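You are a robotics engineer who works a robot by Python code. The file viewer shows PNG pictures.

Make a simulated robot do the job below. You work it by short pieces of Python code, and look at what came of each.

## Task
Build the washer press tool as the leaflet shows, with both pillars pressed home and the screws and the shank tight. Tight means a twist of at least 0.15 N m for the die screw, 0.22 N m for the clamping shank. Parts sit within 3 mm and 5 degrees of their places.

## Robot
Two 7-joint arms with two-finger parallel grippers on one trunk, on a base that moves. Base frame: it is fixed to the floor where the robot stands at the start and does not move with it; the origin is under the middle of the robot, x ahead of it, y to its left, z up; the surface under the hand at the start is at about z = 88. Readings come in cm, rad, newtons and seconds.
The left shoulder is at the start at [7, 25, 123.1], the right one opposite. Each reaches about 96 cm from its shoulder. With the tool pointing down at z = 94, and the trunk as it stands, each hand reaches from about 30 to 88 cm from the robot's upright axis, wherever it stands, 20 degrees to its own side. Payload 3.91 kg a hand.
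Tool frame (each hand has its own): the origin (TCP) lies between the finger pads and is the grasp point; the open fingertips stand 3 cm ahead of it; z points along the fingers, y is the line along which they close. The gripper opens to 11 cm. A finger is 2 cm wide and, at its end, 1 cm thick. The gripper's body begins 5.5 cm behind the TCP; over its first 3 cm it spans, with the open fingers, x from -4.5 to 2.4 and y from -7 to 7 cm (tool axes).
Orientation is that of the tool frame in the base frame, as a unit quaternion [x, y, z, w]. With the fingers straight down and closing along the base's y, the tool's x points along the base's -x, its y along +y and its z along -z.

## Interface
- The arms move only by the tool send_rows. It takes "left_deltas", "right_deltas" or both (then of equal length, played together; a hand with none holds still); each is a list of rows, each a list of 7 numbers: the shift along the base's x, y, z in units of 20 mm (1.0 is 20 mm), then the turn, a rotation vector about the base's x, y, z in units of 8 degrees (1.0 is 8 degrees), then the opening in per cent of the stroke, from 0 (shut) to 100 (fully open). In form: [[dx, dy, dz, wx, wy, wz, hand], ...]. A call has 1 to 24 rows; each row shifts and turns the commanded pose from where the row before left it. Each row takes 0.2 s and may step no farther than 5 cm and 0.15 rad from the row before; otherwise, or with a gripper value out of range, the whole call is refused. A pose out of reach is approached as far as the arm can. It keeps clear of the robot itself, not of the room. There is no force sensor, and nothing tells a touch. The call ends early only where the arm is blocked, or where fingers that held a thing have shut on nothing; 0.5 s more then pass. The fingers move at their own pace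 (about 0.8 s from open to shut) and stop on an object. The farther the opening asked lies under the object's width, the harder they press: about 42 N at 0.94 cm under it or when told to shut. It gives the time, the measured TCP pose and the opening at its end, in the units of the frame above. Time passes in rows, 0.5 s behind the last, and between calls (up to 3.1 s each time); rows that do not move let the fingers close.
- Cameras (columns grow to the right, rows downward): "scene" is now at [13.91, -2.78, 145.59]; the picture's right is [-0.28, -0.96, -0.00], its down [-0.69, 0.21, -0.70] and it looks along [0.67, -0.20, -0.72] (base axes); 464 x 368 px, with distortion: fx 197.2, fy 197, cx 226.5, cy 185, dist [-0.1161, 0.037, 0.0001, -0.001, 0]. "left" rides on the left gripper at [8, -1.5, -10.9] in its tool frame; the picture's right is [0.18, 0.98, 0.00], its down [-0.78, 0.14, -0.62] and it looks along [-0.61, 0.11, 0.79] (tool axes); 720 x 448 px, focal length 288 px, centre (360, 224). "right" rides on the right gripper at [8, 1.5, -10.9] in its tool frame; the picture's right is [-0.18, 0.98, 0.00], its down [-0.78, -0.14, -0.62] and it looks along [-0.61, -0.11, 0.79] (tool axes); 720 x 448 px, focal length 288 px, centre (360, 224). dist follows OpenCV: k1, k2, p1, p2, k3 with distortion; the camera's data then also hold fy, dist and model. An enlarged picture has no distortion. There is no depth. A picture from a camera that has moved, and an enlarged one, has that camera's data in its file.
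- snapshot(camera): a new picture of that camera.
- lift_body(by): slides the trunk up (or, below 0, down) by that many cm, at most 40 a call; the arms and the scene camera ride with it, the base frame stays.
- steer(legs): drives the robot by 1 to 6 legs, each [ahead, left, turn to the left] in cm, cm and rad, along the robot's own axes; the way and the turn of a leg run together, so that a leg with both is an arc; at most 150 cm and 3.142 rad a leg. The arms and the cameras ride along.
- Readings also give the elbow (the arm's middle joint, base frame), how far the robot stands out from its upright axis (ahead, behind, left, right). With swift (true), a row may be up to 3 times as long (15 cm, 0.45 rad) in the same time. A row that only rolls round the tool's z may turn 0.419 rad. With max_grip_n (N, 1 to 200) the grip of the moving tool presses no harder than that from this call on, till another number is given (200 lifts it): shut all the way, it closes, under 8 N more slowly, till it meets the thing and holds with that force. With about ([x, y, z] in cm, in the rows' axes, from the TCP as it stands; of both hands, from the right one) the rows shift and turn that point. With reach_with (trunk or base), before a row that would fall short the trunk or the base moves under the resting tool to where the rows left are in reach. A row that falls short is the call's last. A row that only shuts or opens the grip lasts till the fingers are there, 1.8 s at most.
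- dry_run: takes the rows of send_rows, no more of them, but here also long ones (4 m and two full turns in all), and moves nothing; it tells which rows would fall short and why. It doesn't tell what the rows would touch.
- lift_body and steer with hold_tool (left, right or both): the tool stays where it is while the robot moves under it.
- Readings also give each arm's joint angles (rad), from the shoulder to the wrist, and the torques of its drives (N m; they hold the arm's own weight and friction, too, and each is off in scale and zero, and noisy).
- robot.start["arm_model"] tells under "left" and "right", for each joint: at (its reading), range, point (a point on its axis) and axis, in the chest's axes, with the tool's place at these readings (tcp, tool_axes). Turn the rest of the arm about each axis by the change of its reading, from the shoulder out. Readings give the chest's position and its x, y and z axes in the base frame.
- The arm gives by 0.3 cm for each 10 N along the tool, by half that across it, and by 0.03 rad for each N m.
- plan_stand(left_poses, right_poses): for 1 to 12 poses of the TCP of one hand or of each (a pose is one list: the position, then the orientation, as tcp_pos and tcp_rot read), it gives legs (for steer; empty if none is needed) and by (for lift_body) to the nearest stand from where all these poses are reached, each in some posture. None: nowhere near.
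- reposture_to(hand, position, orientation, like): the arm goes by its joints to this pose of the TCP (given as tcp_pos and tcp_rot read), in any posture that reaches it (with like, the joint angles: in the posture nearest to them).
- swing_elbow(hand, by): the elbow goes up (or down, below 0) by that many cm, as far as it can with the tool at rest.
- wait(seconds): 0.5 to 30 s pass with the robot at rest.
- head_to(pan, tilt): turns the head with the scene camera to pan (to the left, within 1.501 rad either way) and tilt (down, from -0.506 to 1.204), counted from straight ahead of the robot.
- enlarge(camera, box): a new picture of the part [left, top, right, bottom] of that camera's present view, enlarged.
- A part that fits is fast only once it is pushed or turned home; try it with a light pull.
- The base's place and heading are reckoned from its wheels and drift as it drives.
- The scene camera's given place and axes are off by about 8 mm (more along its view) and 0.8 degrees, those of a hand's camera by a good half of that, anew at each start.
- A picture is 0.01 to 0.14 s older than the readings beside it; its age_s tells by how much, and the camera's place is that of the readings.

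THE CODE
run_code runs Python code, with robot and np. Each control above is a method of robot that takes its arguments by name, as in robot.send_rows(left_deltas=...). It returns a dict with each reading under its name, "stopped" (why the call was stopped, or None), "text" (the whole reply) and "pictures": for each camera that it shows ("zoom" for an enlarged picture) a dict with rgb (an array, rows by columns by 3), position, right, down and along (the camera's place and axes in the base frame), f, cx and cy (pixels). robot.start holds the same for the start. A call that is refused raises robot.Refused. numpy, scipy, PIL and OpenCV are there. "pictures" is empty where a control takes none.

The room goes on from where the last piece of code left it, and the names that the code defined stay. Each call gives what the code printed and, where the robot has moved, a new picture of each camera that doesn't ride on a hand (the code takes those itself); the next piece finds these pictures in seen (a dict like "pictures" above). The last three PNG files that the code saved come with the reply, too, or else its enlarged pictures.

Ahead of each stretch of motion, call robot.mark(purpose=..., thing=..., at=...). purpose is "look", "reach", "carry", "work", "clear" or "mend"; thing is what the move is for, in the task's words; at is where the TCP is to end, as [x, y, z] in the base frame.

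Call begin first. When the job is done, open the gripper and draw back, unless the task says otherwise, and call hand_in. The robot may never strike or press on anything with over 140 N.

Request:
begin()

```text
The code runs in /workdir/runs/start0.
t: 0.0
left_tcp_pos: [56.52, -1.0, 119.94]
left_tcp_rot: [0.0, 1.0, 0.0, 0.001]
left_finger_gap: 11.0
left_joint angles: [1.73, 0.264, -1.361, 1.559, -1.419, 1.819, -1.812]
left_joint torques: [27.58, 2.71, 9.94, -1.69, 0.04, 0.14, 0.05]
left_elbow: [45.42, 33.51, 129.74]
right_tcp_pos: [42.48, -56.06, 113.63]
right_tcp_rot: [0.0, 1.0, 0.001, -0.001]
right_finger_gap: 10.99
right_joint angles: [0.274, 1.873, -0.251, 1.913, 1.855, -1.504, 0.255]
right_joint torques: [4.97, 27.94, 12.65, -1.74, 0.13, 0.04, 0.08]
right_elbow: [5.54, -63.38, 134.78]
trunk travel left (down, up): [-66.6, 27.4]
robot x, y, heading: [-0.17, -0.07, -0.001]
stands out: [61.2, 29.0, 40.6, 71.1]
chest position: [0.4, -0.22, 123.07]
chest axes: [[1.0, 0.0, -0.0033], [0.0, 1.0, 0.0018], [0.0033, -0.0018, 1.0]]
head pan, tilt: [-0.29, 0.798]
at 0 s; pictures: scene
```

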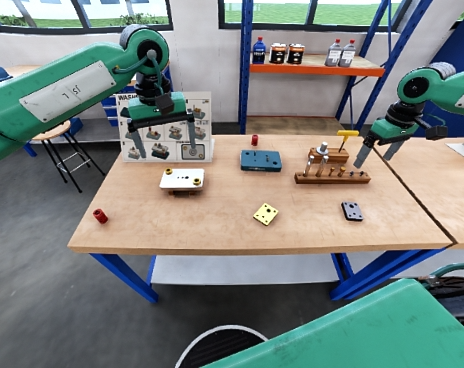

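```python
from PIL import Image
import cv2
def save(p,name): Image.fromarray(np.asarray(p['rgb']).astype(np.uint8)).save(name)
print(robot.start.keys())
print(robot.start['arm_model'])
r=robot.enlarge(camera='scene',box=[110,85,220,170]); print(r['text']); save(r['pictures']['zoom'],'a.png')
r=robot.snapshot(camera='left'); print(r['pictures'].keys()); save(r['pictures']['left'],'b.png')
r=robot.snapshot(camera='right'); save(r['pictures']['right'],'c.png')
print({k:v for k,v in r['pictures']['right'].items() if k!='rgb'})
```

```text
dict_keys(['stopped', 'text', 't', 'left_tcp_pos', 'left_tcp_rot', 'left_finger_gap', 'left_joint angles', 'left_joint torques', 'left_elbow', 'right_tcp_pos', 'right_tcp_rot', 'right_finger_gap', 'right_joint angles', 'right_joint torques', 'right_elbow', 'trunk travel left (down, up)', 'robot x, y, heading', 'stands out', 'chest position', 'chest axes', 'head pan, tilt', 'pictures', 'arm_model'])
{'left': {'at': [1.72927, 0.26407, -1.36205, 1.55875, -1.41913, 1.81881, -1.81235], 'range': [[-1.15192, 2.96706], [-0.40143, 2.56563], [-2.56563, 2.56563], [0.03491, 2.51327], [-2.86234, 2.86234], [-2.00713, 2.00713], [-3.00197, 3.00197]], 'point': [[6.6, 17.67, 0.02], [6.6, 25.23, 0.01], [18.03, 28.36, 1.87], [45.14, 33.79, 6.7], [49.77, 23.2, 9.96], [55.56, -0.47, 16.23], [55.6, -0.48, 10.73]], 'axis': [[0.0, -1.0, 0.0018], [-0.1611, 0.0018, 0.9869], [-0.9527, -0.2614, -0.155], [0.211, -0.2019, -0.9564], [-0.2302, 0.9407, -0.2493], [0.971, 0.2391, 0.0057], [-0.0065, 0.0025, 1.0]], 'slides': [False, False, False, False, False, False, False], 'tcp': [55.69, -0.51, -2.77], 'tool_axes': [[-1.0, 0.0, -0.0065], [0.0, 1.0, -0.0025], [0.0065, -0.0025, -1.0]]}, 'right': {'at': [0.27437, 1.87326, -0.25045, 1.91323, 1.85581, -1.50517, 0.25464], 'range':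 [[-1.15192, 2.96706], [-0.40143, 2.56563], [-2.56563, 2.56563], [0.03491, 2.51327], [-2.86234, 2.86234], [-2.00713, 2.00713], [-3.00197, 3.00197]], 'point': [[6.6, -17.21, 0.09], [6.6, -24.77, 0.1], [5.62, -36.22, 3.56], [5.33, -63.08, 11.7], [17.28, -61.96, 11.55], [41.59, -55.65, 10.02], [41.62, -55.66, 4.52]], 'axis': [[0.0, -1.0, 0.0018], [-0.9617, -0.0005, -0.2741], [-0.0817, -0.9541, 0.2882], [-0.0151, 0.2903, 0.9568], [0.9661, 0.2509, -0.0608], [0.2516, -0.9678, 0.0038], [0.0055, -0.0025, -1.0]], 'slides': [False, False, False, False, False, False, False], 'tcp': [41.69, -55.7, -8.98], 'tool_axes': [[-1.0, 0.0004, -0.0055], [0.0004, 1.0, -0.0025], [0.0055, -0.0025, -1.0]]}}
3.95 times; it has an f, cx and cy of its own
dict_keys(['left'])
{'position': array([ 34.39, -54.73, 124.52]), 'right': array([1.790e-01, 9.838e-01, 1.000e-04]), 'down': array([ 0.7766, -0.1413,  0.614 ]), 'along': array([ 0.6041, -0.1097, -0.7893]), 'f': 288.5, 'cx': 360.0, 'cy': 224.0, 'age_s': 0.113}
at 0 s; pictures: a.png, b.png, c.png
```

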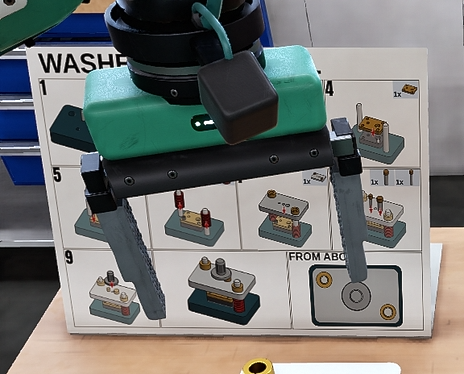

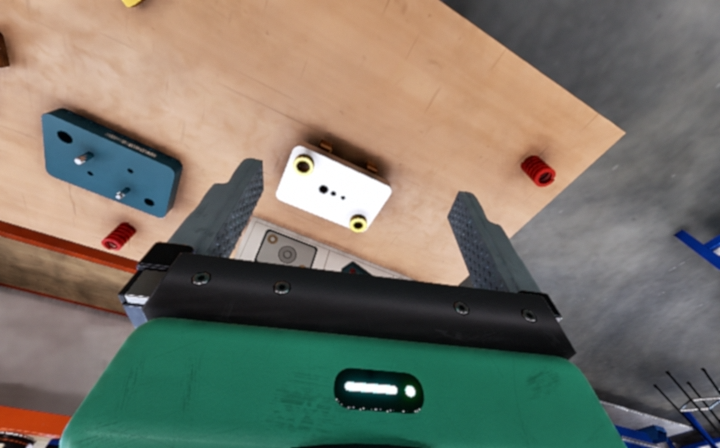

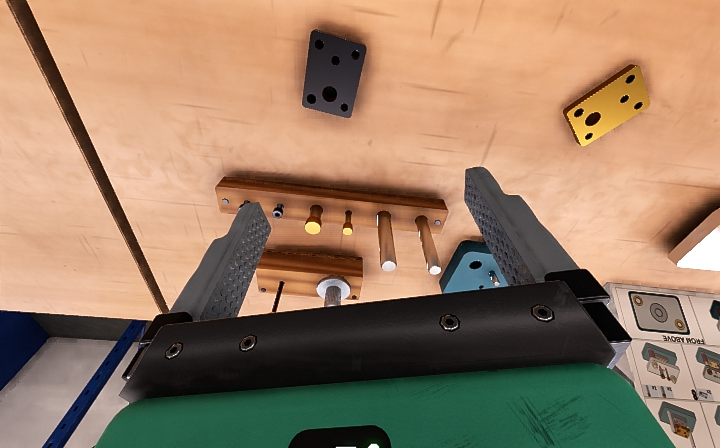

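```python
def zoom(cam,box,name=None):
    r=robot.enlarge(camera=cam,box=[int(round(b)) for b in box]); p=r['pictures']['zoom']
    if name: save(p,name)
    return p
def up(p,name,s=2):
    im=Image.fromarray(np.asarray(p['rgb']).astype(np.uint8)); im.resize((int(im.width*s),int(im.height*s)),Image.LANCZOS).save(name)
Z={}
Z['base']=zoom('scene',[225,125,302,186]); up(Z['base'],'a.png')
Z['rack']=zoom('scene',[292,125,376,191]); up(Z['rack'],'b.png')
Z['top']=zoom('scene',[145,150,222,211]); up(Z['top'],'c.png')
for k in Z: print({a:b for a,b in Z[k].items() if a!='rgb'}, Z[k]['rgb'].shape)
print({a:b for a,b in robot.start['pictures']['scene'].items() if a!='rgb'})
```

```text
{'position': array([ 13.91,  -2.78, 145.59]), 'right': array([-2.849e-01, -9.585e-01, -8.000e-04]), 'down': array([-0.6889,  0.2054, -0.6952]), 'along': array([ 0.6665, -0.1975, -0.7188]), 'f': 1155.1, 'cx': 8.5, 'cy': 364.7, 'age_s': 0.085} (374, 464, 3)
{'position': array([ 13.91,  -2.78, 145.59]), 'right': array([-2.849e-01, -9.585e-01, -8.000e-04]), 'down': array([-0.6889,  0.2054, -0.6952]), 'along': array([ 0.6665, -0.1975, -0.7188]), 'f': 969.6, 'cx': -326.4, 'cy': 329.6, 'age_s': 0.085} (374, 464, 3)
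{'position': array([ 13.91,  -2.78, 145.59]), 'right': array([-2.849e-01, -9.585e-01, -8.000e-04]), 'down': array([-0.6889,  0.2054, -0.6952]), 'along': array([ 0.6665, -0.1975, -0.7188]), 'f': 1161.8, 'cx': 490.4, 'cy': 214.1, 'age_s': 0.085} (374, 464, 3)
{'position': array([ 13.91,  -2.78, 145.59]), 'right': array([-2.849e-01, -9.585e-01, -8.000e-04]), 'down': array([-0.6889,  0.2054, -0.6952]), 'along': array([ 0.6665, -0.1975, -0.7188]), 'f': 197.2, 'cx': 226.5, 'cy': 185.0, 'fy': 197.0, 'dist': array([-1.161e-01,  3.700e-02,  1.000e-04, -1.000e-03,  0.000e+00]), 'model': 'radial', 'age_s': 0.085}
at 0 s; pictures: a.png, b.png, c.png
```

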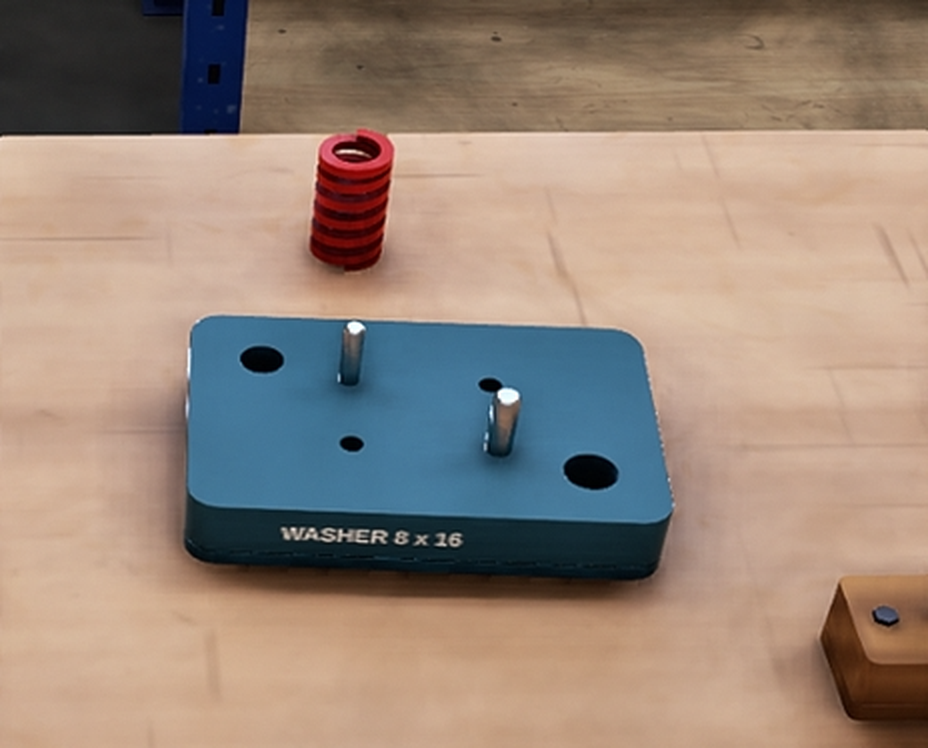

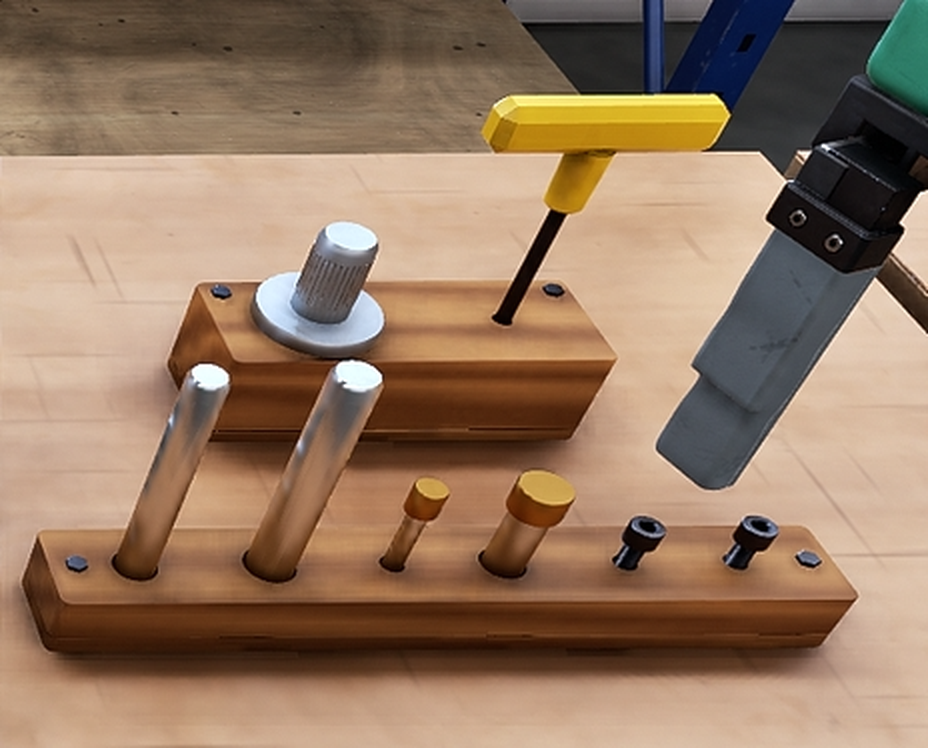

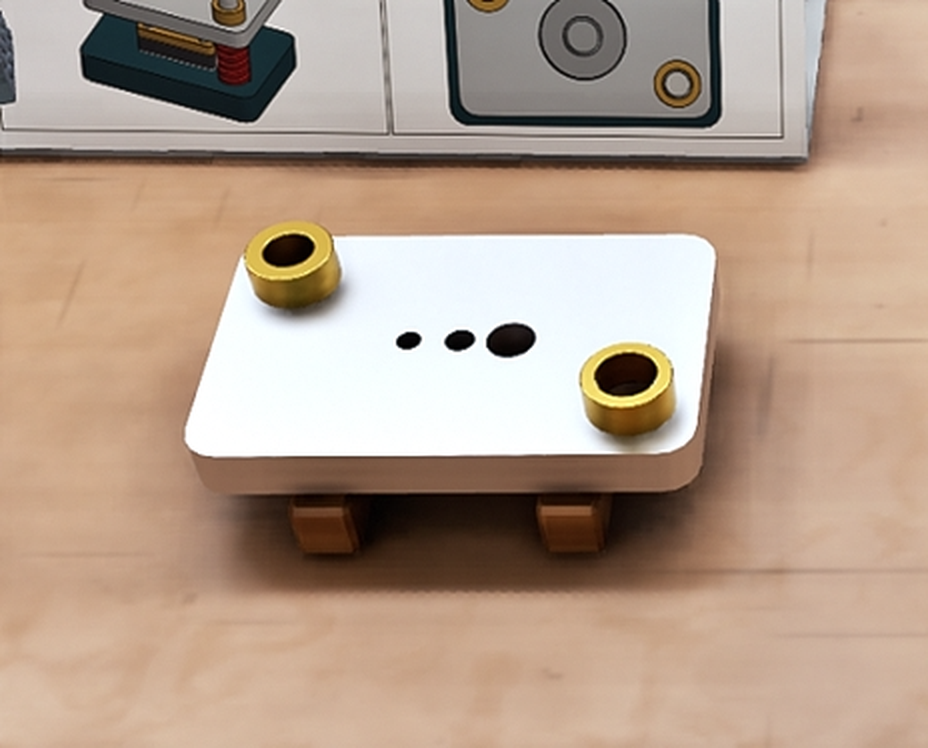

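```python
Z['yel']=zoom('scene',[230,185,307,246]); up(Z['yel'],'a.png')
Z['die']=zoom('scene',[315,180,392,241]); up(Z['die'],'b.png')
Z['spr']=zoom('scene',[65,185,142,246]); up(Z['spr'],'c.png')
for k in ['yel','die','spr']: print({a:b for a,b in Z[k].items() if a in('f','cx','cy')}, Z[k]['rgb'].shape)
```

```text
{'f': 1149.7, 'cx': -20.4, 'cy': 3.2} (374, 464, 3)
{'f': 1029.7, 'cx': -473.7, 'cy': 42.3} (374, 464, 3)
{'f': 1043.8, 'cx': 920.1, 'cy': 12.6} (374, 464, 3)
at 0 s; pictures: a.png, b.png, c.png
```

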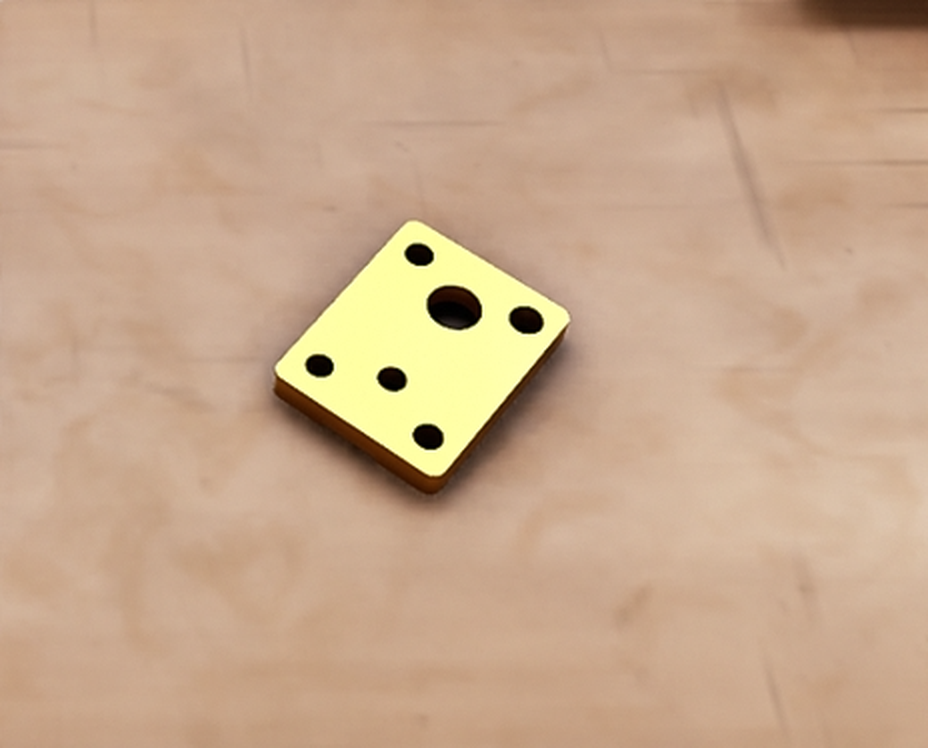

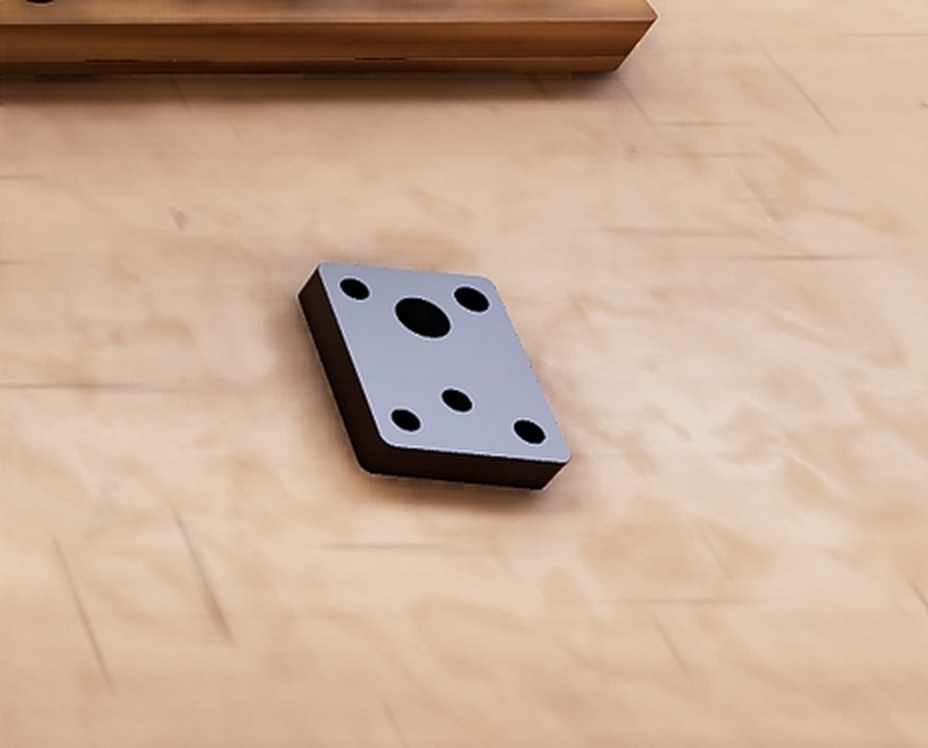

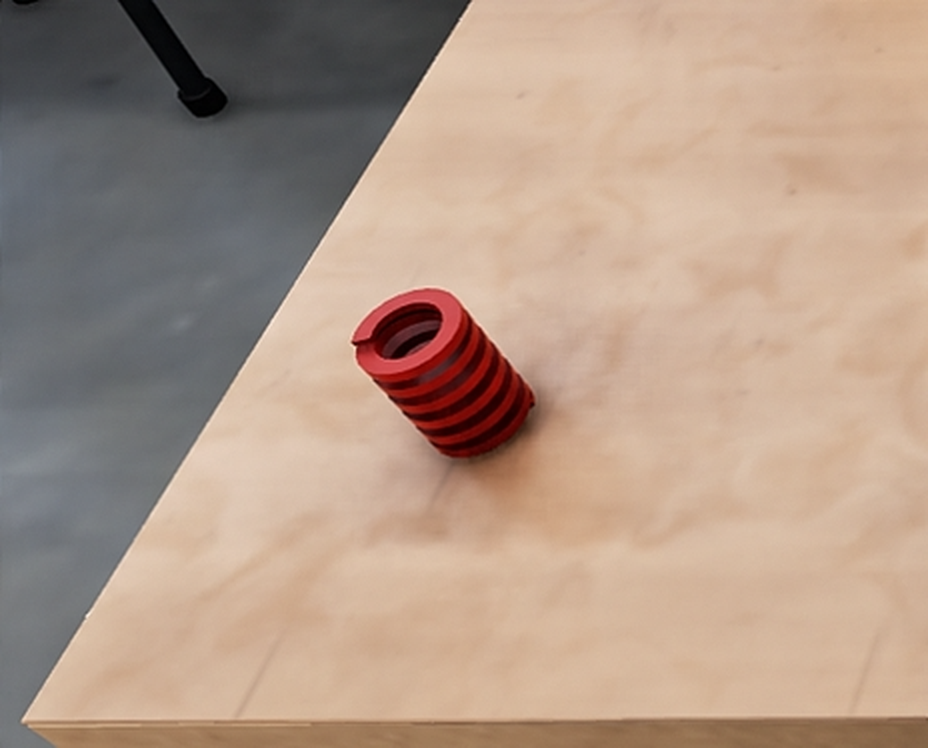

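```python
from scipy.spatial.transform import Rotation as Rot
np.set_printoptions(precision=3,suppress=True,linewidth=160)
def ray(p,u,v):
    if 'dist' in p:
        K=np.array([[p['f'],0,p['cx']],[0,p['fy'],p['cy']],[0,0,1]])
        x,y=cv2.undistortPoints(np.array([[[u,v]]],float),K,np.array(p['dist'])).ravel()
    else: x,y=(u-p['cx'])/p['f'],(v-p['cy'])/p['f']
    d=x*np.array(p['right'])+y*np.array(p['down'])+np.array(p['along'])
    return np.array(p['position'],float),d/np.linalg.norm(d)
def onz(p,u,v,z):
    o,d=ray(p,u,v); return o+d*(z-o[2])/d[2]
def proj(p,X):
    d=np.array(X,float)-p['position']; x=d@p['right']/(d@p['along']); y=d@p['down']/(d@p['along'])
    if 'dist' in p:
        k1,k2,p1,p2,k3=p['dist']; r2=x*x+y*y; s=1+k1*r2+k2*r2*r2
        return np.array([p['f']*(x*s+2*p1*x*y+p2*(r2+2*x*x))+p['cx'],p['fy']*(y*s+p1*(r2+2*y*y)+2*p2*x*y)+p['cy']])
    return np.array([p['f']*x+p['cx'],p['f']*y+p['cy']])
def tri(rays):
    A=np.zeros((3,3));b=np.zeros(3)
    for o,d in rays:
        M=np.eye(3)-np.outer(d,d);A+=M;b+=M@o
    X=np.linalg.solve(A,b)
    return X,[round(float(np.linalg.norm(np.cross(X-o,d))),3) for o,d in rays]
for n,k,u,v,z in [('sprL base','spr',483,415,88),('spr2 base','base',347,250,88),('holeL','base',261,359,91),('holeR','base',591,471,91),('pil1','rack',135,566,91),('pil2','rack',270,566,91),('yel','yel',422,345,89),('die','die',440,360,89),('top','top',459,340,92),('key','rack',503,318,93),('scr2','rack',737,563,91)]:
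    print(n,onz(Z[k],u/2,v/2,z))
S0=robot.start['pictures']['scene']
for u,v in [(69,246),(445,246),(365,136),(122,162),(212,162)]: print(onz(S0,u,v,88))
L0=robot.snapshot(camera='left')['pictures']['left']; R0=robot.snapshot(camera='right')['pictures']['right']
print(tri([ray(Z['die'],423/2,316/2),ray(R0,329,94)]))
print(tri([ray(Z['yel'],454/2,307/2),ray(R0,593.5,119)]))
print(tri([ray(Z['base'],591/2,471/2),ray(R0,475,265),ray(L0,64,137)]))
print(tri([ray(Z['base'],261/2,359/2),ray(L0,149.5,202)]))
print(tri([ray(Z['top'],459/2,340/2),ray(L0,333.5,193.5)]))
```

```text
sprL base [63.012 28.728 88.   ]
spr2 base [ 90.953 -40.566  88.   ]
holeL [ 81.032 -32.588  91.   ]
holeR [ 71.184 -41.824  91.   ]
pil1 [ 60.392 -50.289  91.   ]
pil2 [ 58.809 -55.596  91.   ]
yel [ 48.892 -27.596  89.   ]
die [ 40.553 -59.611  89.   ]
top [72.485 -2.01  92.   ]
key [ 68.345 -73.691  93.   ]
scr2 [ 53.484 -74.088  91.   ]
[55.251 39.261 88.   ]
[ 18.883 -81.034  88.   ]
[  82.296 -106.968   88.   ]
[96.087 24.628 88.   ]
[ 83.307 -16.416  88.   ]
(array([ 41.993, -59.709,  89.688]), [0.075, 0.075])
(array([ 50.285, -29.106,  89.105]), [0.38, 0.38])
(array([ 71.99 , -42.037,  90.317]), [0.282, 0.459, 0.503])
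(array([ 81.793, -32.77 ,  90.091]), [0.306, 0.306])
(array([74.009, -2.012, 90.607]), [0.022, 0.022])
at 0 s; pictures: none, as the robot has not moved
```

```python
ST=dict(robot.start)
def upd(r):
    ST.update({k:v for k,v in r.items() if k!='pictures'}); return r
def pose(h): return np.array(ST[h+'_tcp_pos'],float),Rot.from_quat(ST[h+'_tcp_rot'])
robot.mark(purpose='look',thing='leaflet',at=[50,27,118])
n=10; s=np.linspace(0,1,n+1); s=3*s**2-2*s**3
d=np.array([50,27,118])-pose('left')[0]
rows=[list(d*(s[i+1]-s[i])/2)+[0,0,0,100] for i in range(n)]
r=upd(robot.send_rows(left_deltas=rows)); print(r['text'])
p=zoom('scene',[112,86,218,168]); up(p,'a.png',2.5)
p=zoom('scene',[114,90,168,138]); up(p,'b.png',2.5)
p=zoom('scene',[160,90,215,138]); up(p,'c.png',2.5)
```

```text
t: 3.0
left_tcp_pos: [49.86, 27.16, 118.12]
left_tcp_rot: [0.0, 1.0, 0.0, 0.0]
left_finger_gap: 11.0
left_joint angles: [1.785, 0.991, -1.44, 2.005, -1.33, 1.799, -2.091]
left_joint torques: [20.56, 0.03, 9.35, -2.49, 0.13, 0.16, 0.03]
left_elbow: [30.14, 57.43, 128.69]
right_tcp_pos: [42.47, -56.05, 113.65]
right_tcp_rot: [0.0, 1.0, 0.001, -0.001]
right_finger_gap: 10.99
right_joint angles: [0.272, 1.871, -0.251, 1.909, 1.855, -1.504, 0.251]
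right_joint torques: [5.81, 28.7, 11.93, -1.64, 0.16, 0.13, 0.1]
right_elbow: [5.8, -63.71, 134.43]
left joints allow a turn about the tool's z of: [0.873, -5.061]
trunk travel left (down, up): [-66.6, 27.4]
robot x, y, heading: [-0.17, -0.07, -0.001]
stands out: [55.2, 29.0, 64.8, 70.9]
chest position: [0.34, -0.08, 123.15]
chest axes: [[1.0, 0.0001, -0.0027], [-0.0001, 1.0, 0.0007], [0.0027, -0.0007, 1.0]]
head pan, tilt: [-0.29, 0.798]
at 3 s; pictures: scene, a.png, b.png, c.png
```

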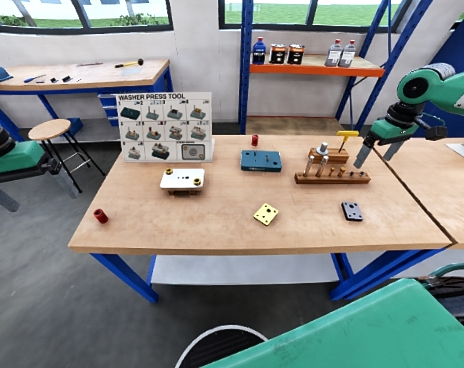

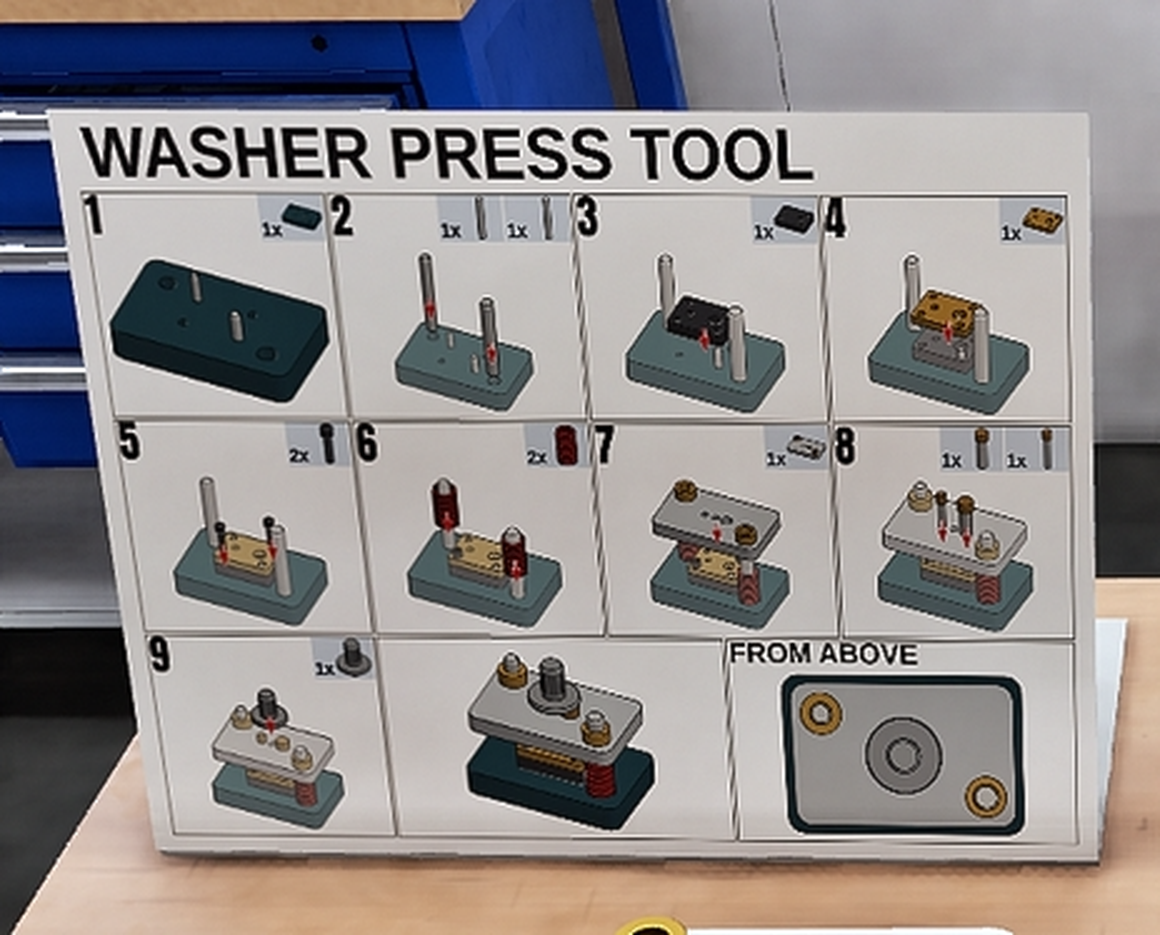

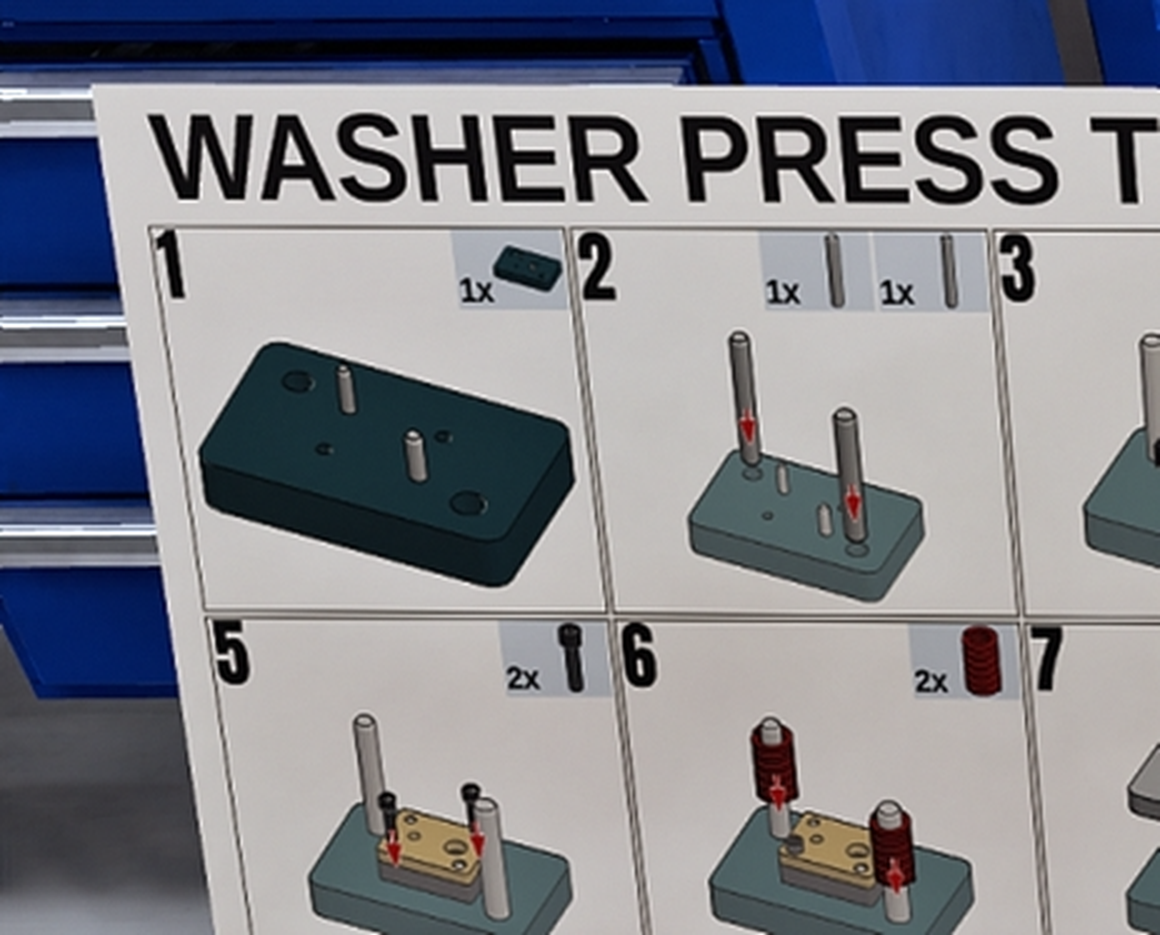

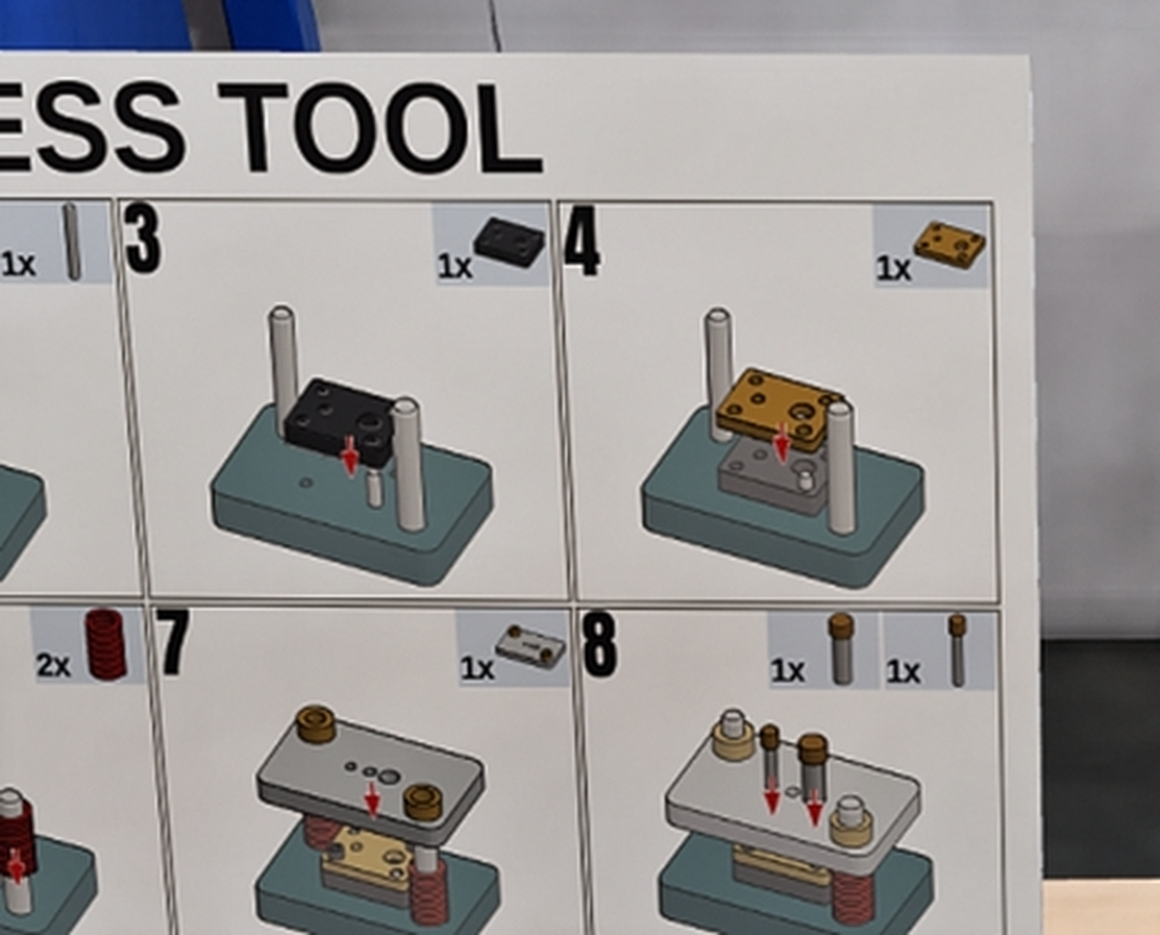

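```python
p=zoom('scene',[118,128,172,168]); up(p,'a.png',2.5)
p=zoom('scene',[160,128,215,168]); up(p,'b.png',2.5)
p=zoom('right',[205,160,455,315]); up(p,'c.png',1.5); print(p['rgb'].shape)
```

```text
(448, 720, 3)
at 3 s; pictures: a.png, b.png, c.png
```

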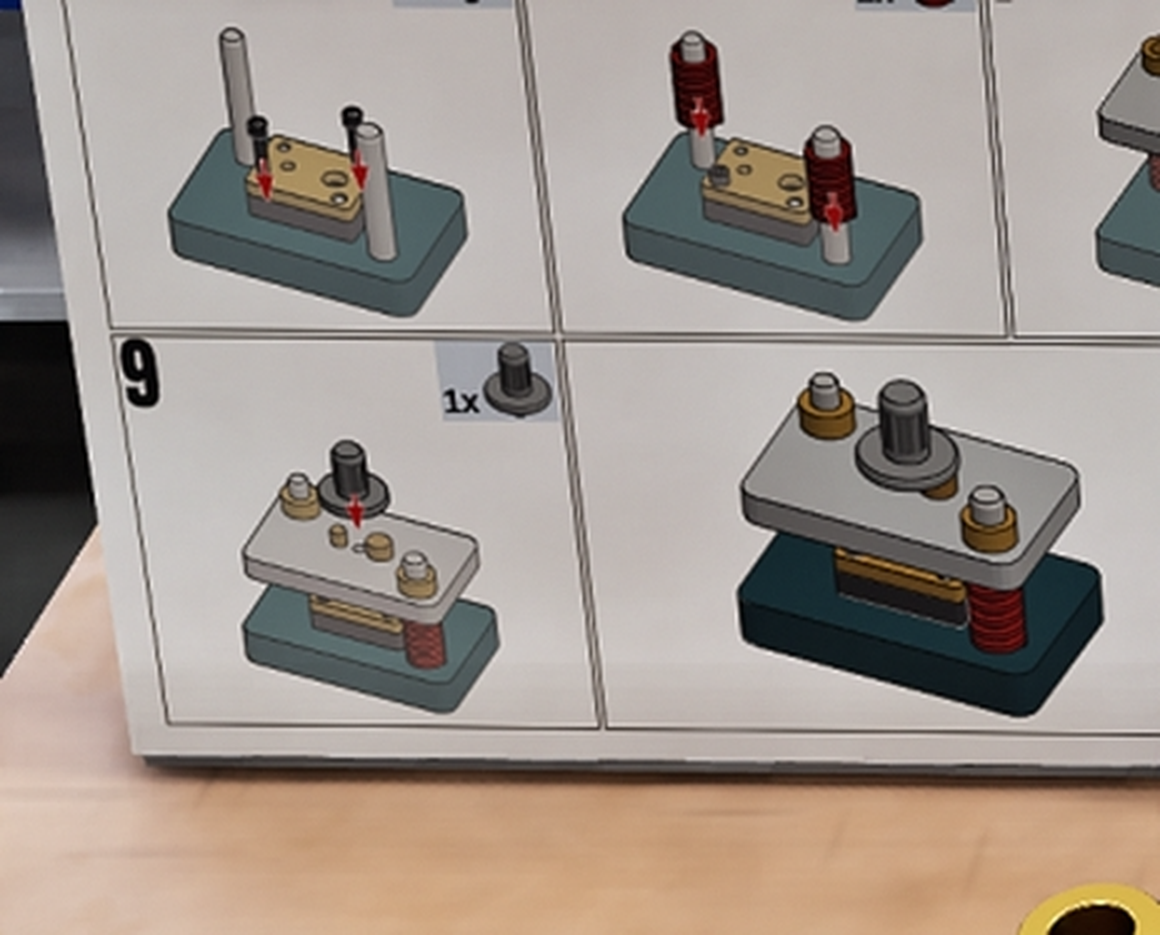

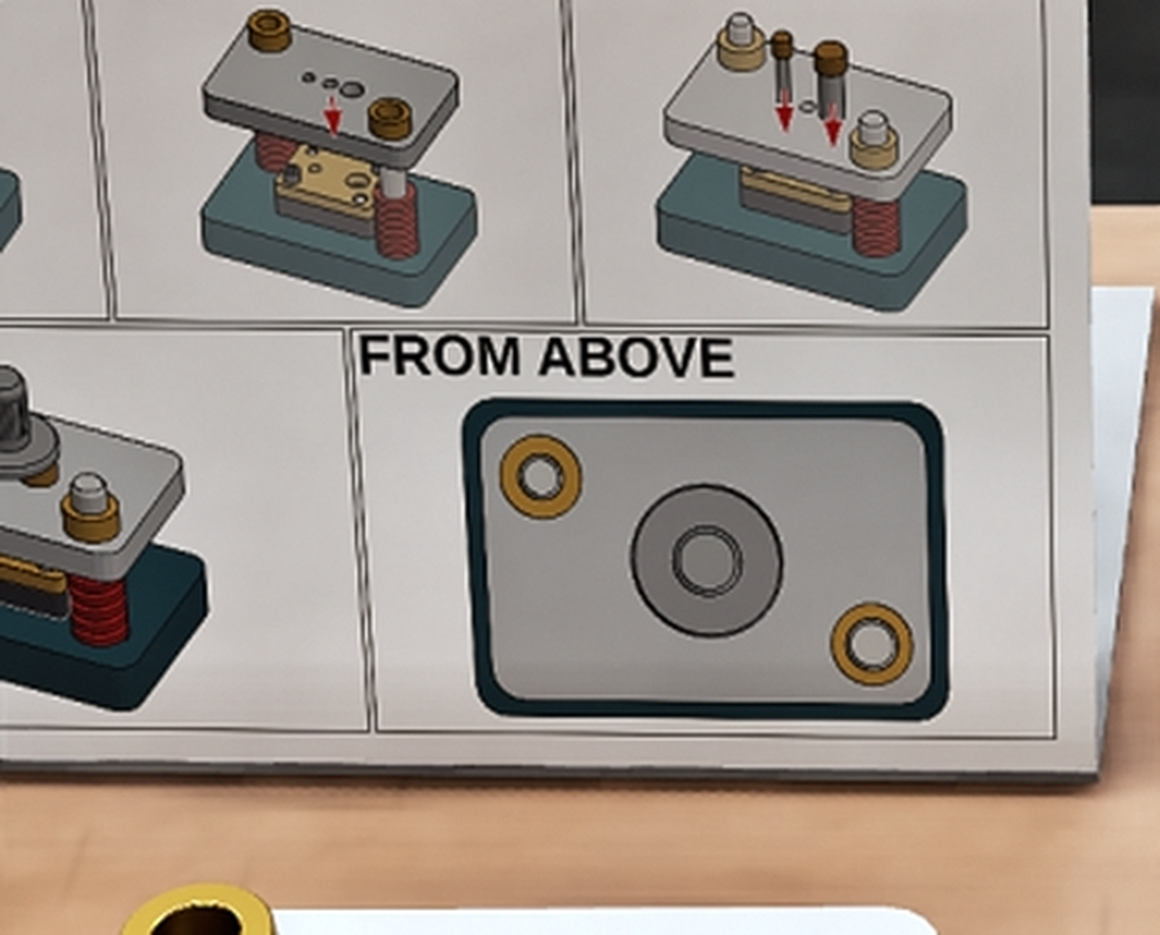

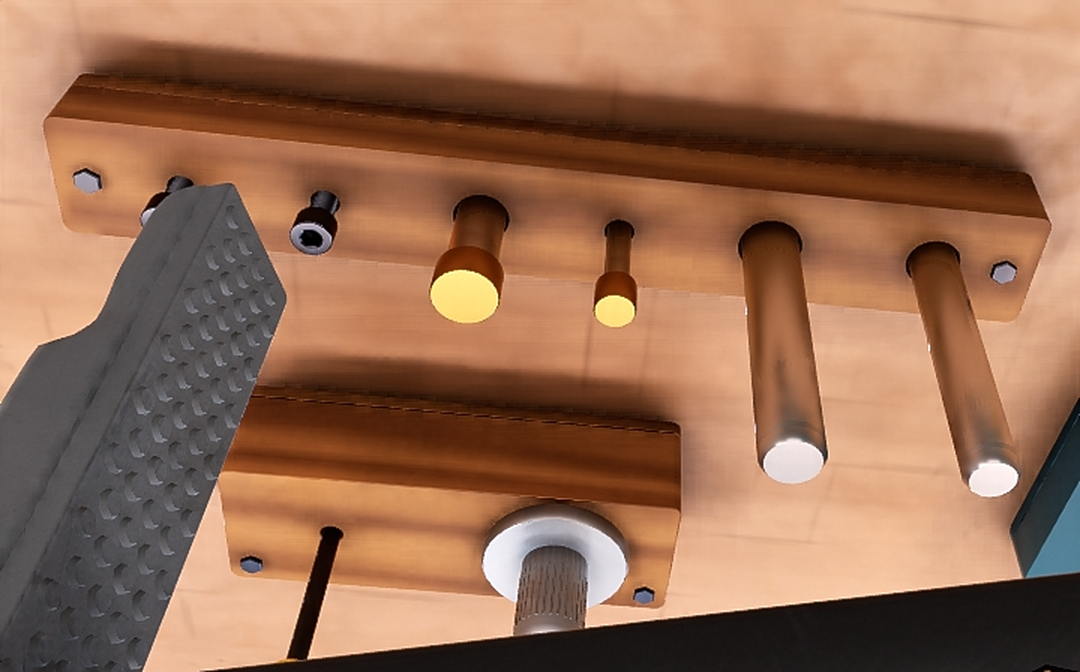

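```python
S1=robot.snapshot(camera='scene')['pictures']['scene']
a=onz(S1,69,246,88); b=onz(S1,445,246,88); t=(a-b)[:2]; t/=np.linalg.norm(t); TH=np.arctan2(-t[0],t[1]); print(TH)
U=np.array([np.cos(TH),np.sin(TH),0]); V=np.array([-np.sin(TH),np.cos(TH),0])
def uv(X): return np.array([X@U,X@V,X[2]])
for n,u,v,z in [('footL',153,303,0),('footR',333,301,0),('shelf',250,285,15),('shelf',250,285,25),('base',228,325,20),('base',228,325,30),('chest',310,324,133)]: print(n,uv(onz(S1,u,v,z)),onz(S1,u,v,z))
p=zoom('scene',[80,230,380,368]); up(p,'a.png',2.5)
print(ST['right_tcp_pos'],ST['right_tcp_rot'],type(ST['right_tcp_pos']))
def Rdown(yaw,tilt=0):
    # yaw 0: closing along base y, camera toward -x ; tilt>0: fingers lean away from the camera side
    return Rot.from_euler('z',yaw)*Rot.from_euler('y',-tilt)*Rot.from_quat([0,1,0,0])
q=list(Rdown(TH).as_quat())
print(robot.plan_stand(right_poses=[[91.5,-40.6,93]+q,[91.5,-40.6,105]+q,[68,-74,112]+q,[41,-60,91.3]+q,[49,-28,91.3]+q],left_poses=[[63,28.7,93]+q,[81.8,-32.8,106]+q,[74,-2,93]+q]))
```

```text
-0.2931293772432607
footL [44.242 51.005  0.   ] [57.093 36.045  0.   ]
footR [ 44.899 -71.325   0.   ] [ 22.374 -81.256   0.   ]
shelf [ 52.657 -13.231  15.   ] [ 46.587 -27.882  15.   ]
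shelf [ 49.699 -12.104  25.   ] [ 44.081 -25.948  25.   ]
base [29.861  0.675 20.   ] [28.782 -7.982 20.   ]
base [28.6   0.74 30.  ] [27.594 -7.555 30.   ]
chest [ 15.566  -3.134 133.   ] [ 13.997  -7.498 133.   ]
[42.47, -56.05, 113.65] [0.0, 1.0, 0.001, -0.001] <class 'list'>
{'stopped': None, 'text': 'legs: [[15.0, -22.5, 0.0]]\nby: 10.0', 'legs': [[15.0, -22.5, 0.0]], 'by': 10.0, 'pictures': {}}
at 3 s; pictures: scene, a.png
```

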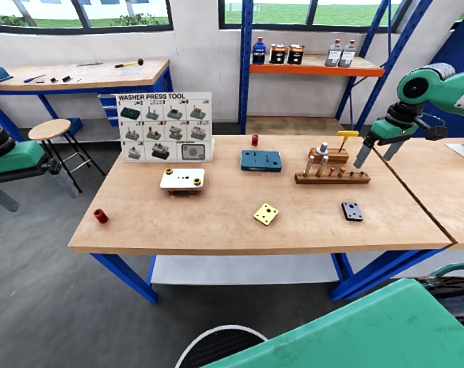

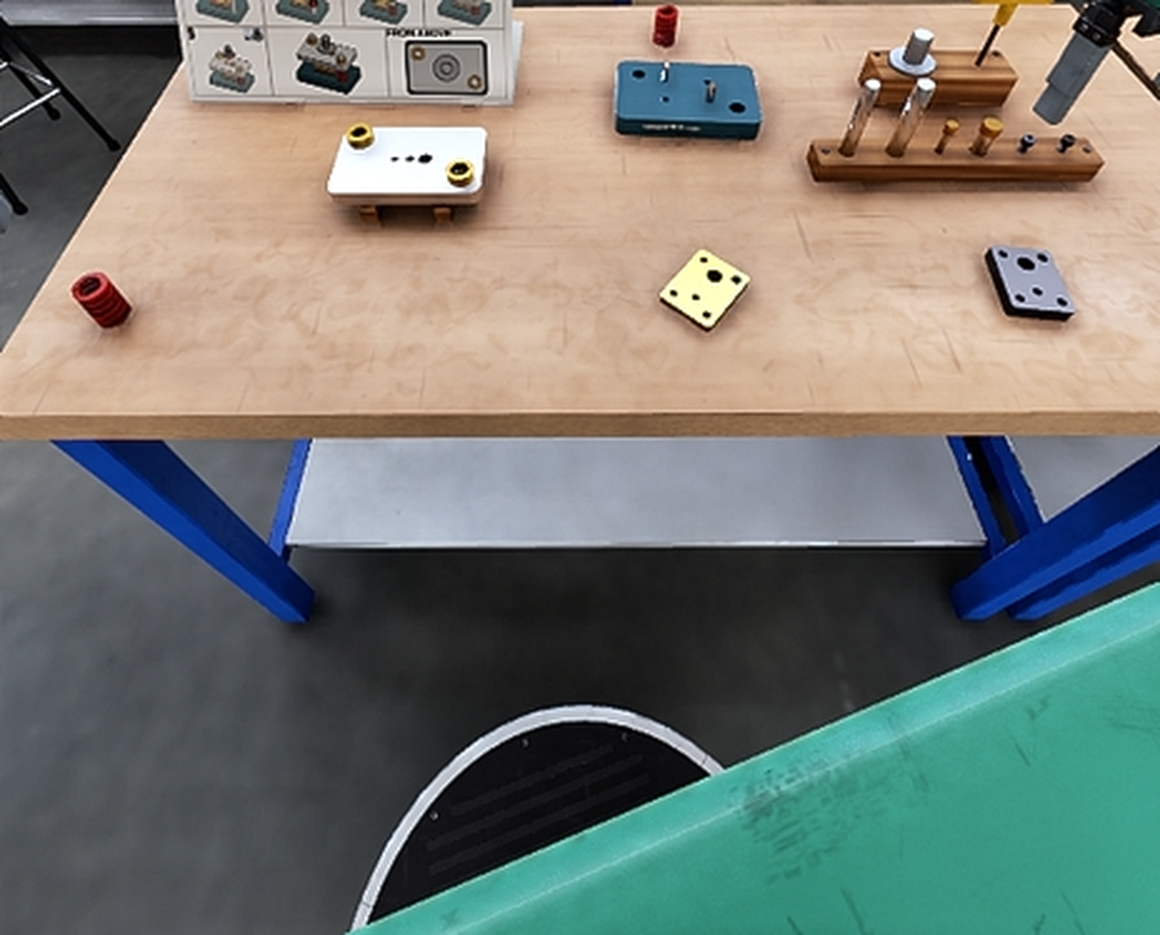

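```python
from scipy.optimize import least_squares
AM=robot.start['arm_model']
def fk(h,q,full=False):
    m=AM[h]; R=np.eye(3); t=np.zeros(3); pts=[];axs=[]
    for i in range(7):
        p=np.array(m['point'][i]); a=np.array(m['axis'][i]); a=a/np.linalg.norm(a)
        pts.append(R@p+t); axs.append(R@a)
        Ri=Rot.from_rotvec(a*(q[i]-m['at'][i])).as_matrix()
        t=t+R@(p-Ri@p); R=R@Ri
    P=R@np.array(m['tcp'])+t; A=R@np.array(m['tool_axes']).T
    return (P,A,np.array(pts),np.array(axs)) if full else (P,A)
def chest(): return np.array(ST['chest position']),np.array(ST['chest axes']).T
for h in ['left','right']:
    P,A=fk(h,ST[h+'_joint angles']); c,C=chest(); print(c+C@P,ST[h+'_tcp_pos'])
def ik(h,P,R,c,C,q0,w=0.02):
    rg=np.array(AM[h]['range']); Pl=C.T@(np.array(P)-c); Al=C.T@R.as_matrix(); q0=np.clip(q0,rg[:,0]+.01,rg[:,1]-.01)
    def f(q):
        p,a=fk(h,q); return np.r_[p-Pl,20*Rot.from_matrix(a@Al.T).as_rotvec(),w*(q-q0)]
    s=least_squares(f,q0,bounds=(rg[:,0],rg[:,1])); return s.x,np.linalg.norm(s.fun[:6])
for z in (10,15,20): print(z,uv(onz(p,290/2.5,546/2.5,z)),uv(onz(p,985/2.5,546/2.5,z)))
print(uv(onz(p,310/2.5,621/2.5,0)),uv(onz(p,958/2.5,619/2.5,0)))
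for (x,y,hd,dz) in [(15,-17,-0.1,0),(15,-17,-0.1,5),(17,-12,-0.29,0)]:
    c=np.array([x+.5,y,123.1+dz]); C=Rot.from_euler('z',hd).as_matrix(); print('stand',x,y,hd,dz,uv(c))
    for h,n,P,yaw in [('right','spr2',[91.5,-40.6,93],TH),('right','hiL',[82,-33,108],TH),('right','base',[77,-37,94],TH),('right','scr',[54,-74,95],TH),('right','shank',[72,-64,100],TH),('right','die',[41,-60,91.3],0),('right','yel',[49,-28,91.3],.6),('left','spr1',[63,28.7,93],0),('left','hiL',[82,-33,106],-.8),('left','top',[74,-2,93],TH),('left','topb',[77,-37,105],TH)]:
        q,e=ik(h,P,Rdown(yaw),c,C,np.array(ST[h+'_joint angles'])); print(' ',h,n,q,round(e,2))
```

```text
[ 49.523  27.34  118.299] [49.86, 27.16, 118.12]
[ 42.079 -55.889 113.893] [42.47, -56.05, 113.65]
10 [54.239 51.268 10.   ] [ 54.775 -74.474  10.   ]
15 [52.756 49.434 15.   ] [ 53.273 -71.674  15.   ]
20 [51.273 47.6   20.   ] [ 51.77  -68.874  20.   ]
[44.627 47.785  0.   ] [ 45.444 -70.028   0.   ]
stand 15 -17 -0.1 0 [ 19.751 -11.796 123.1  ]
  right spr2 [-1.152  2.566  0.726  1.553  1.967 -0.649  0.915] 14.37
  right hiL [-1.152  2.566  1.086  1.644  1.901 -1.071  1.135] 7.58
  right base [-1.152  2.566  0.776  1.776  1.841 -0.776  1.173] 7.34
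  right scr [ 0.211  1.486 -0.398  1.914  1.431 -1.427  0.572] 0.0
  right shank [-0.913  2.445  0.348  1.588  2.198 -0.907  0.544] 0.0
  right die [ 0.053  1.716 -0.631  2.432  1.211 -1.092  0.798] 0.0
  right yel [ 0.689  0.473 -1.129  2.302  0.933 -2.007  0.803] 0.0
  left spr1 [ 1.45   1.525 -1.757  1.992 -1.705  1.298 -2.555] 0.0
  left hiL [ 1.606 -0.056 -1.587  0.954 -1.53   1.579 -2.832] 0.0
  left top [ 1.416  0.758 -1.66   1.784 -1.722  1.408 -2.292] 0.0
  left topb [ 1.596 -0.103 -1.595  1.046 -1.533  1.563 -2.187] 0.0
stand 15 -17 -0.1 5 [ 19.751 -11.796 128.1  ]
  right spr2 [-1.152  2.566  0.65   1.592  1.955 -0.547  0.929] 16.76
  right hiL [-1.152  2.566  0.982  1.684  1.887 -0.937  1.142] 8.71
  right base [ 0.923  0.412 -0.97   1.479  0.949 -1.773  1.013] 0.0
  right scr [ 0.187  1.423 -0.456  1.874  1.351 -1.366  0.566] 0.0
  right shank [ 0.854  0.895 -0.748  1.565  1.139 -1.776  0.638] 0.0
  right die [-0.064  1.593 -0.61   2.363  1.074 -1.101  0.807] 0.0
  right yel [ 0.585  0.49  -1.148  2.239  0.793 -1.93   0.708] 0.0
  left spr1 [ 1.373  1.481 -1.809  1.945 -1.757  1.178 -2.539] 0.0
  left hiL [ 1.541 -0.058 -1.62   0.951 -1.566  1.518 -2.832] 0.0
  left top [ 1.348  0.737 -1.695  1.738 -1.783  1.334 -2.298] 0.0
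  left topb [ 1.527 -0.105 -1.629  1.039 -1.579  1.506 -2.189] 0.0
stand 17 -12 -0.29 0 [ 20.221  -6.432 123.1  ]
  right spr2 [-1.152  2.566  0.802  1.637  1.892 -0.584  0.86 ] 19.75
  right hiL [-1.152  2.566  1.118  1.726  1.872 -0.943  1.042] 12.21
  right base [-1.152  2.566  0.831  1.825  1.804 -0.709  1.063] 11.68
  right scr [ 0.618  1.16  -0.597  1.736  1.255 -1.685  0.387] 0.0
  right shank [-1.077  2.566  0.55   1.405  2.202 -1.     0.421] 0.0
  right die [ 0.144  1.41  -0.489  2.294  1.225 -1.427  0.509] 0.0
  right yel [ 0.72   0.445 -1.159  2.275  0.941 -1.996  0.636] 0.0
  left spr1 [ 1.478  1.811 -1.839  2.202 -1.77   1.274 -2.434] 0.0
  left hiL [ 1.603  0.134 -1.581  1.146 -1.537  1.582 -2.64 ] 0.0
  left top [ 1.4    0.939 -1.666  1.968 -1.754  1.4   -2.095] 0.0
  left topb [ 1.594  0.062 -1.59   1.194 -1.541  1.566 -2.013] 0.0
at 3 s; pictures: none, as the robot has not moved
```

```python
def ik(h,P,R,c,C,q0,it=300):
    rg=np.array(AM[h]['range']); Pl=C.T@(np.array(P)-c); Al=C.T@R.as_matrix(); q=np.array(q0,float)
    for k in range(it):
        p,a,pts,axs=fk(h,q,True); e=np.r_[Pl-p,20*Rot.from_matrix(Al@a.T).as_rotvec()]; n=np.linalg.norm(e)
        if n<1e-3: break
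        J=np.vstack([np.cross(axs,p-pts).T,20*axs.T]); e=e*min(1,1.5/n)
        q=np.clip(q+J.T@np.linalg.solve(J@J.T+1.0*np.eye(6),e),rg[:,0],rg[:,1])
    return q,n
for (x,y,hd,dz) in [(15,-17,-0.1,0),(16,-15,-0.12,0)]:
    c=np.array([x+.5,y,123.1+dz]); C=Rot.from_euler('z',hd).as_matrix(); print('stand',x,y,hd,dz,uv(c))
    for h,n,P,yaw in [('right','spr2',[91.5,-40.6,93],TH),('right','hiL',[82,-33,108],TH),('right','base',[77,-37,94],TH),('right','scr',[54,-74,95],TH),('right','shank',[72,-64,100],TH),('right','die',[41,-60,91.3],0),('right','yel',[49,-28,91.3],-.8),('left','spr1',[63,28.7,93],0),('left','hiL',[82,-33,106],-.8),('left','top',[74,-2,93],TH),('left','topb',[77,-37,105],TH)]:
        q,e=ik(h,P,Rdown(yaw),c,C,np.array(ST[h+'_joint angles'])); print(' ',h,n,q,round(e,2))
```

```text
stand 15 -17 -0.1 0 [ 19.751 -11.796 123.1  ]
  right spr2 [-1.152  2.566  0.808  1.08   2.159 -1.037  0.769] 26.38
  right hiL [-1.152  2.566  1.126  1.39   1.956 -1.319  1.103] 13.89
  right base [-1.152  2.566  0.852  1.57   1.903 -0.983  1.159] 12.62
  right scr [ 0.071  1.437 -0.219  1.914  1.398 -1.48   0.564] 0.0
  right shank [-0.97   2.351  0.496  1.588  2.055 -1.001  0.616] 0.0
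  right die [ 0.163  1.697 -0.728  2.432  1.209 -1.116  0.788] 0.0
  right yel [-1.152  2.566  0.888  2.341  1.322 -0.959  2.678] 11.77
  left spr1 [ 1.4    1.525 -1.705  1.992 -1.706  1.301 -2.555] 0.0
  left hiL [ 1.594 -0.056 -1.565  0.954 -1.552  1.591 -2.831] 0.0
  left top [ 1.412  0.758 -1.654  1.784 -1.724  1.411 -2.292] 0.0
  left topb [ 1.592 -0.102 -1.587  1.046 -1.541  1.568 -2.187] 0.0
stand 16 -15 -0.12 0 [ 20.13   -9.592 123.1  ]
  right spr2 [-1.152  2.566  0.804  1.092  2.156 -1.034  0.748] 25.52
  right hiL [-1.152  2.566  1.123  1.412  1.952 -1.317  1.085] 12.63
  right base [-1.152  2.566  0.841  1.587  1.899 -0.977  1.137] 11.52
  right scr [ 0.073  1.448 -0.225  1.882  1.41  -1.469  0.511] 0.0
  right shank [-0.97   2.339  0.493  1.576  2.055 -1.007  0.576] 0.0
  right die [ 0.185  1.74  -0.769  2.409  1.234 -1.065  0.724] 0.0
  right yel [-1.152  2.566  0.861  2.367  1.299 -0.952  2.661] 10.49
  left spr1 [ 1.397  1.552 -1.714  2.059 -1.726  1.298 -2.493] 0.0
  left hiL [ 1.595 -0.066 -1.566  0.962 -1.551  1.591 -2.793] 0.0
  left top [ 1.411  0.753 -1.658  1.82  -1.732  1.413 -2.23 ] 0.0
  left topb [ 1.593 -0.119 -1.589  1.041 -1.54   1.567 -2.155] 0.0
at 3 s; pictures: none, as the robot has not moved
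```

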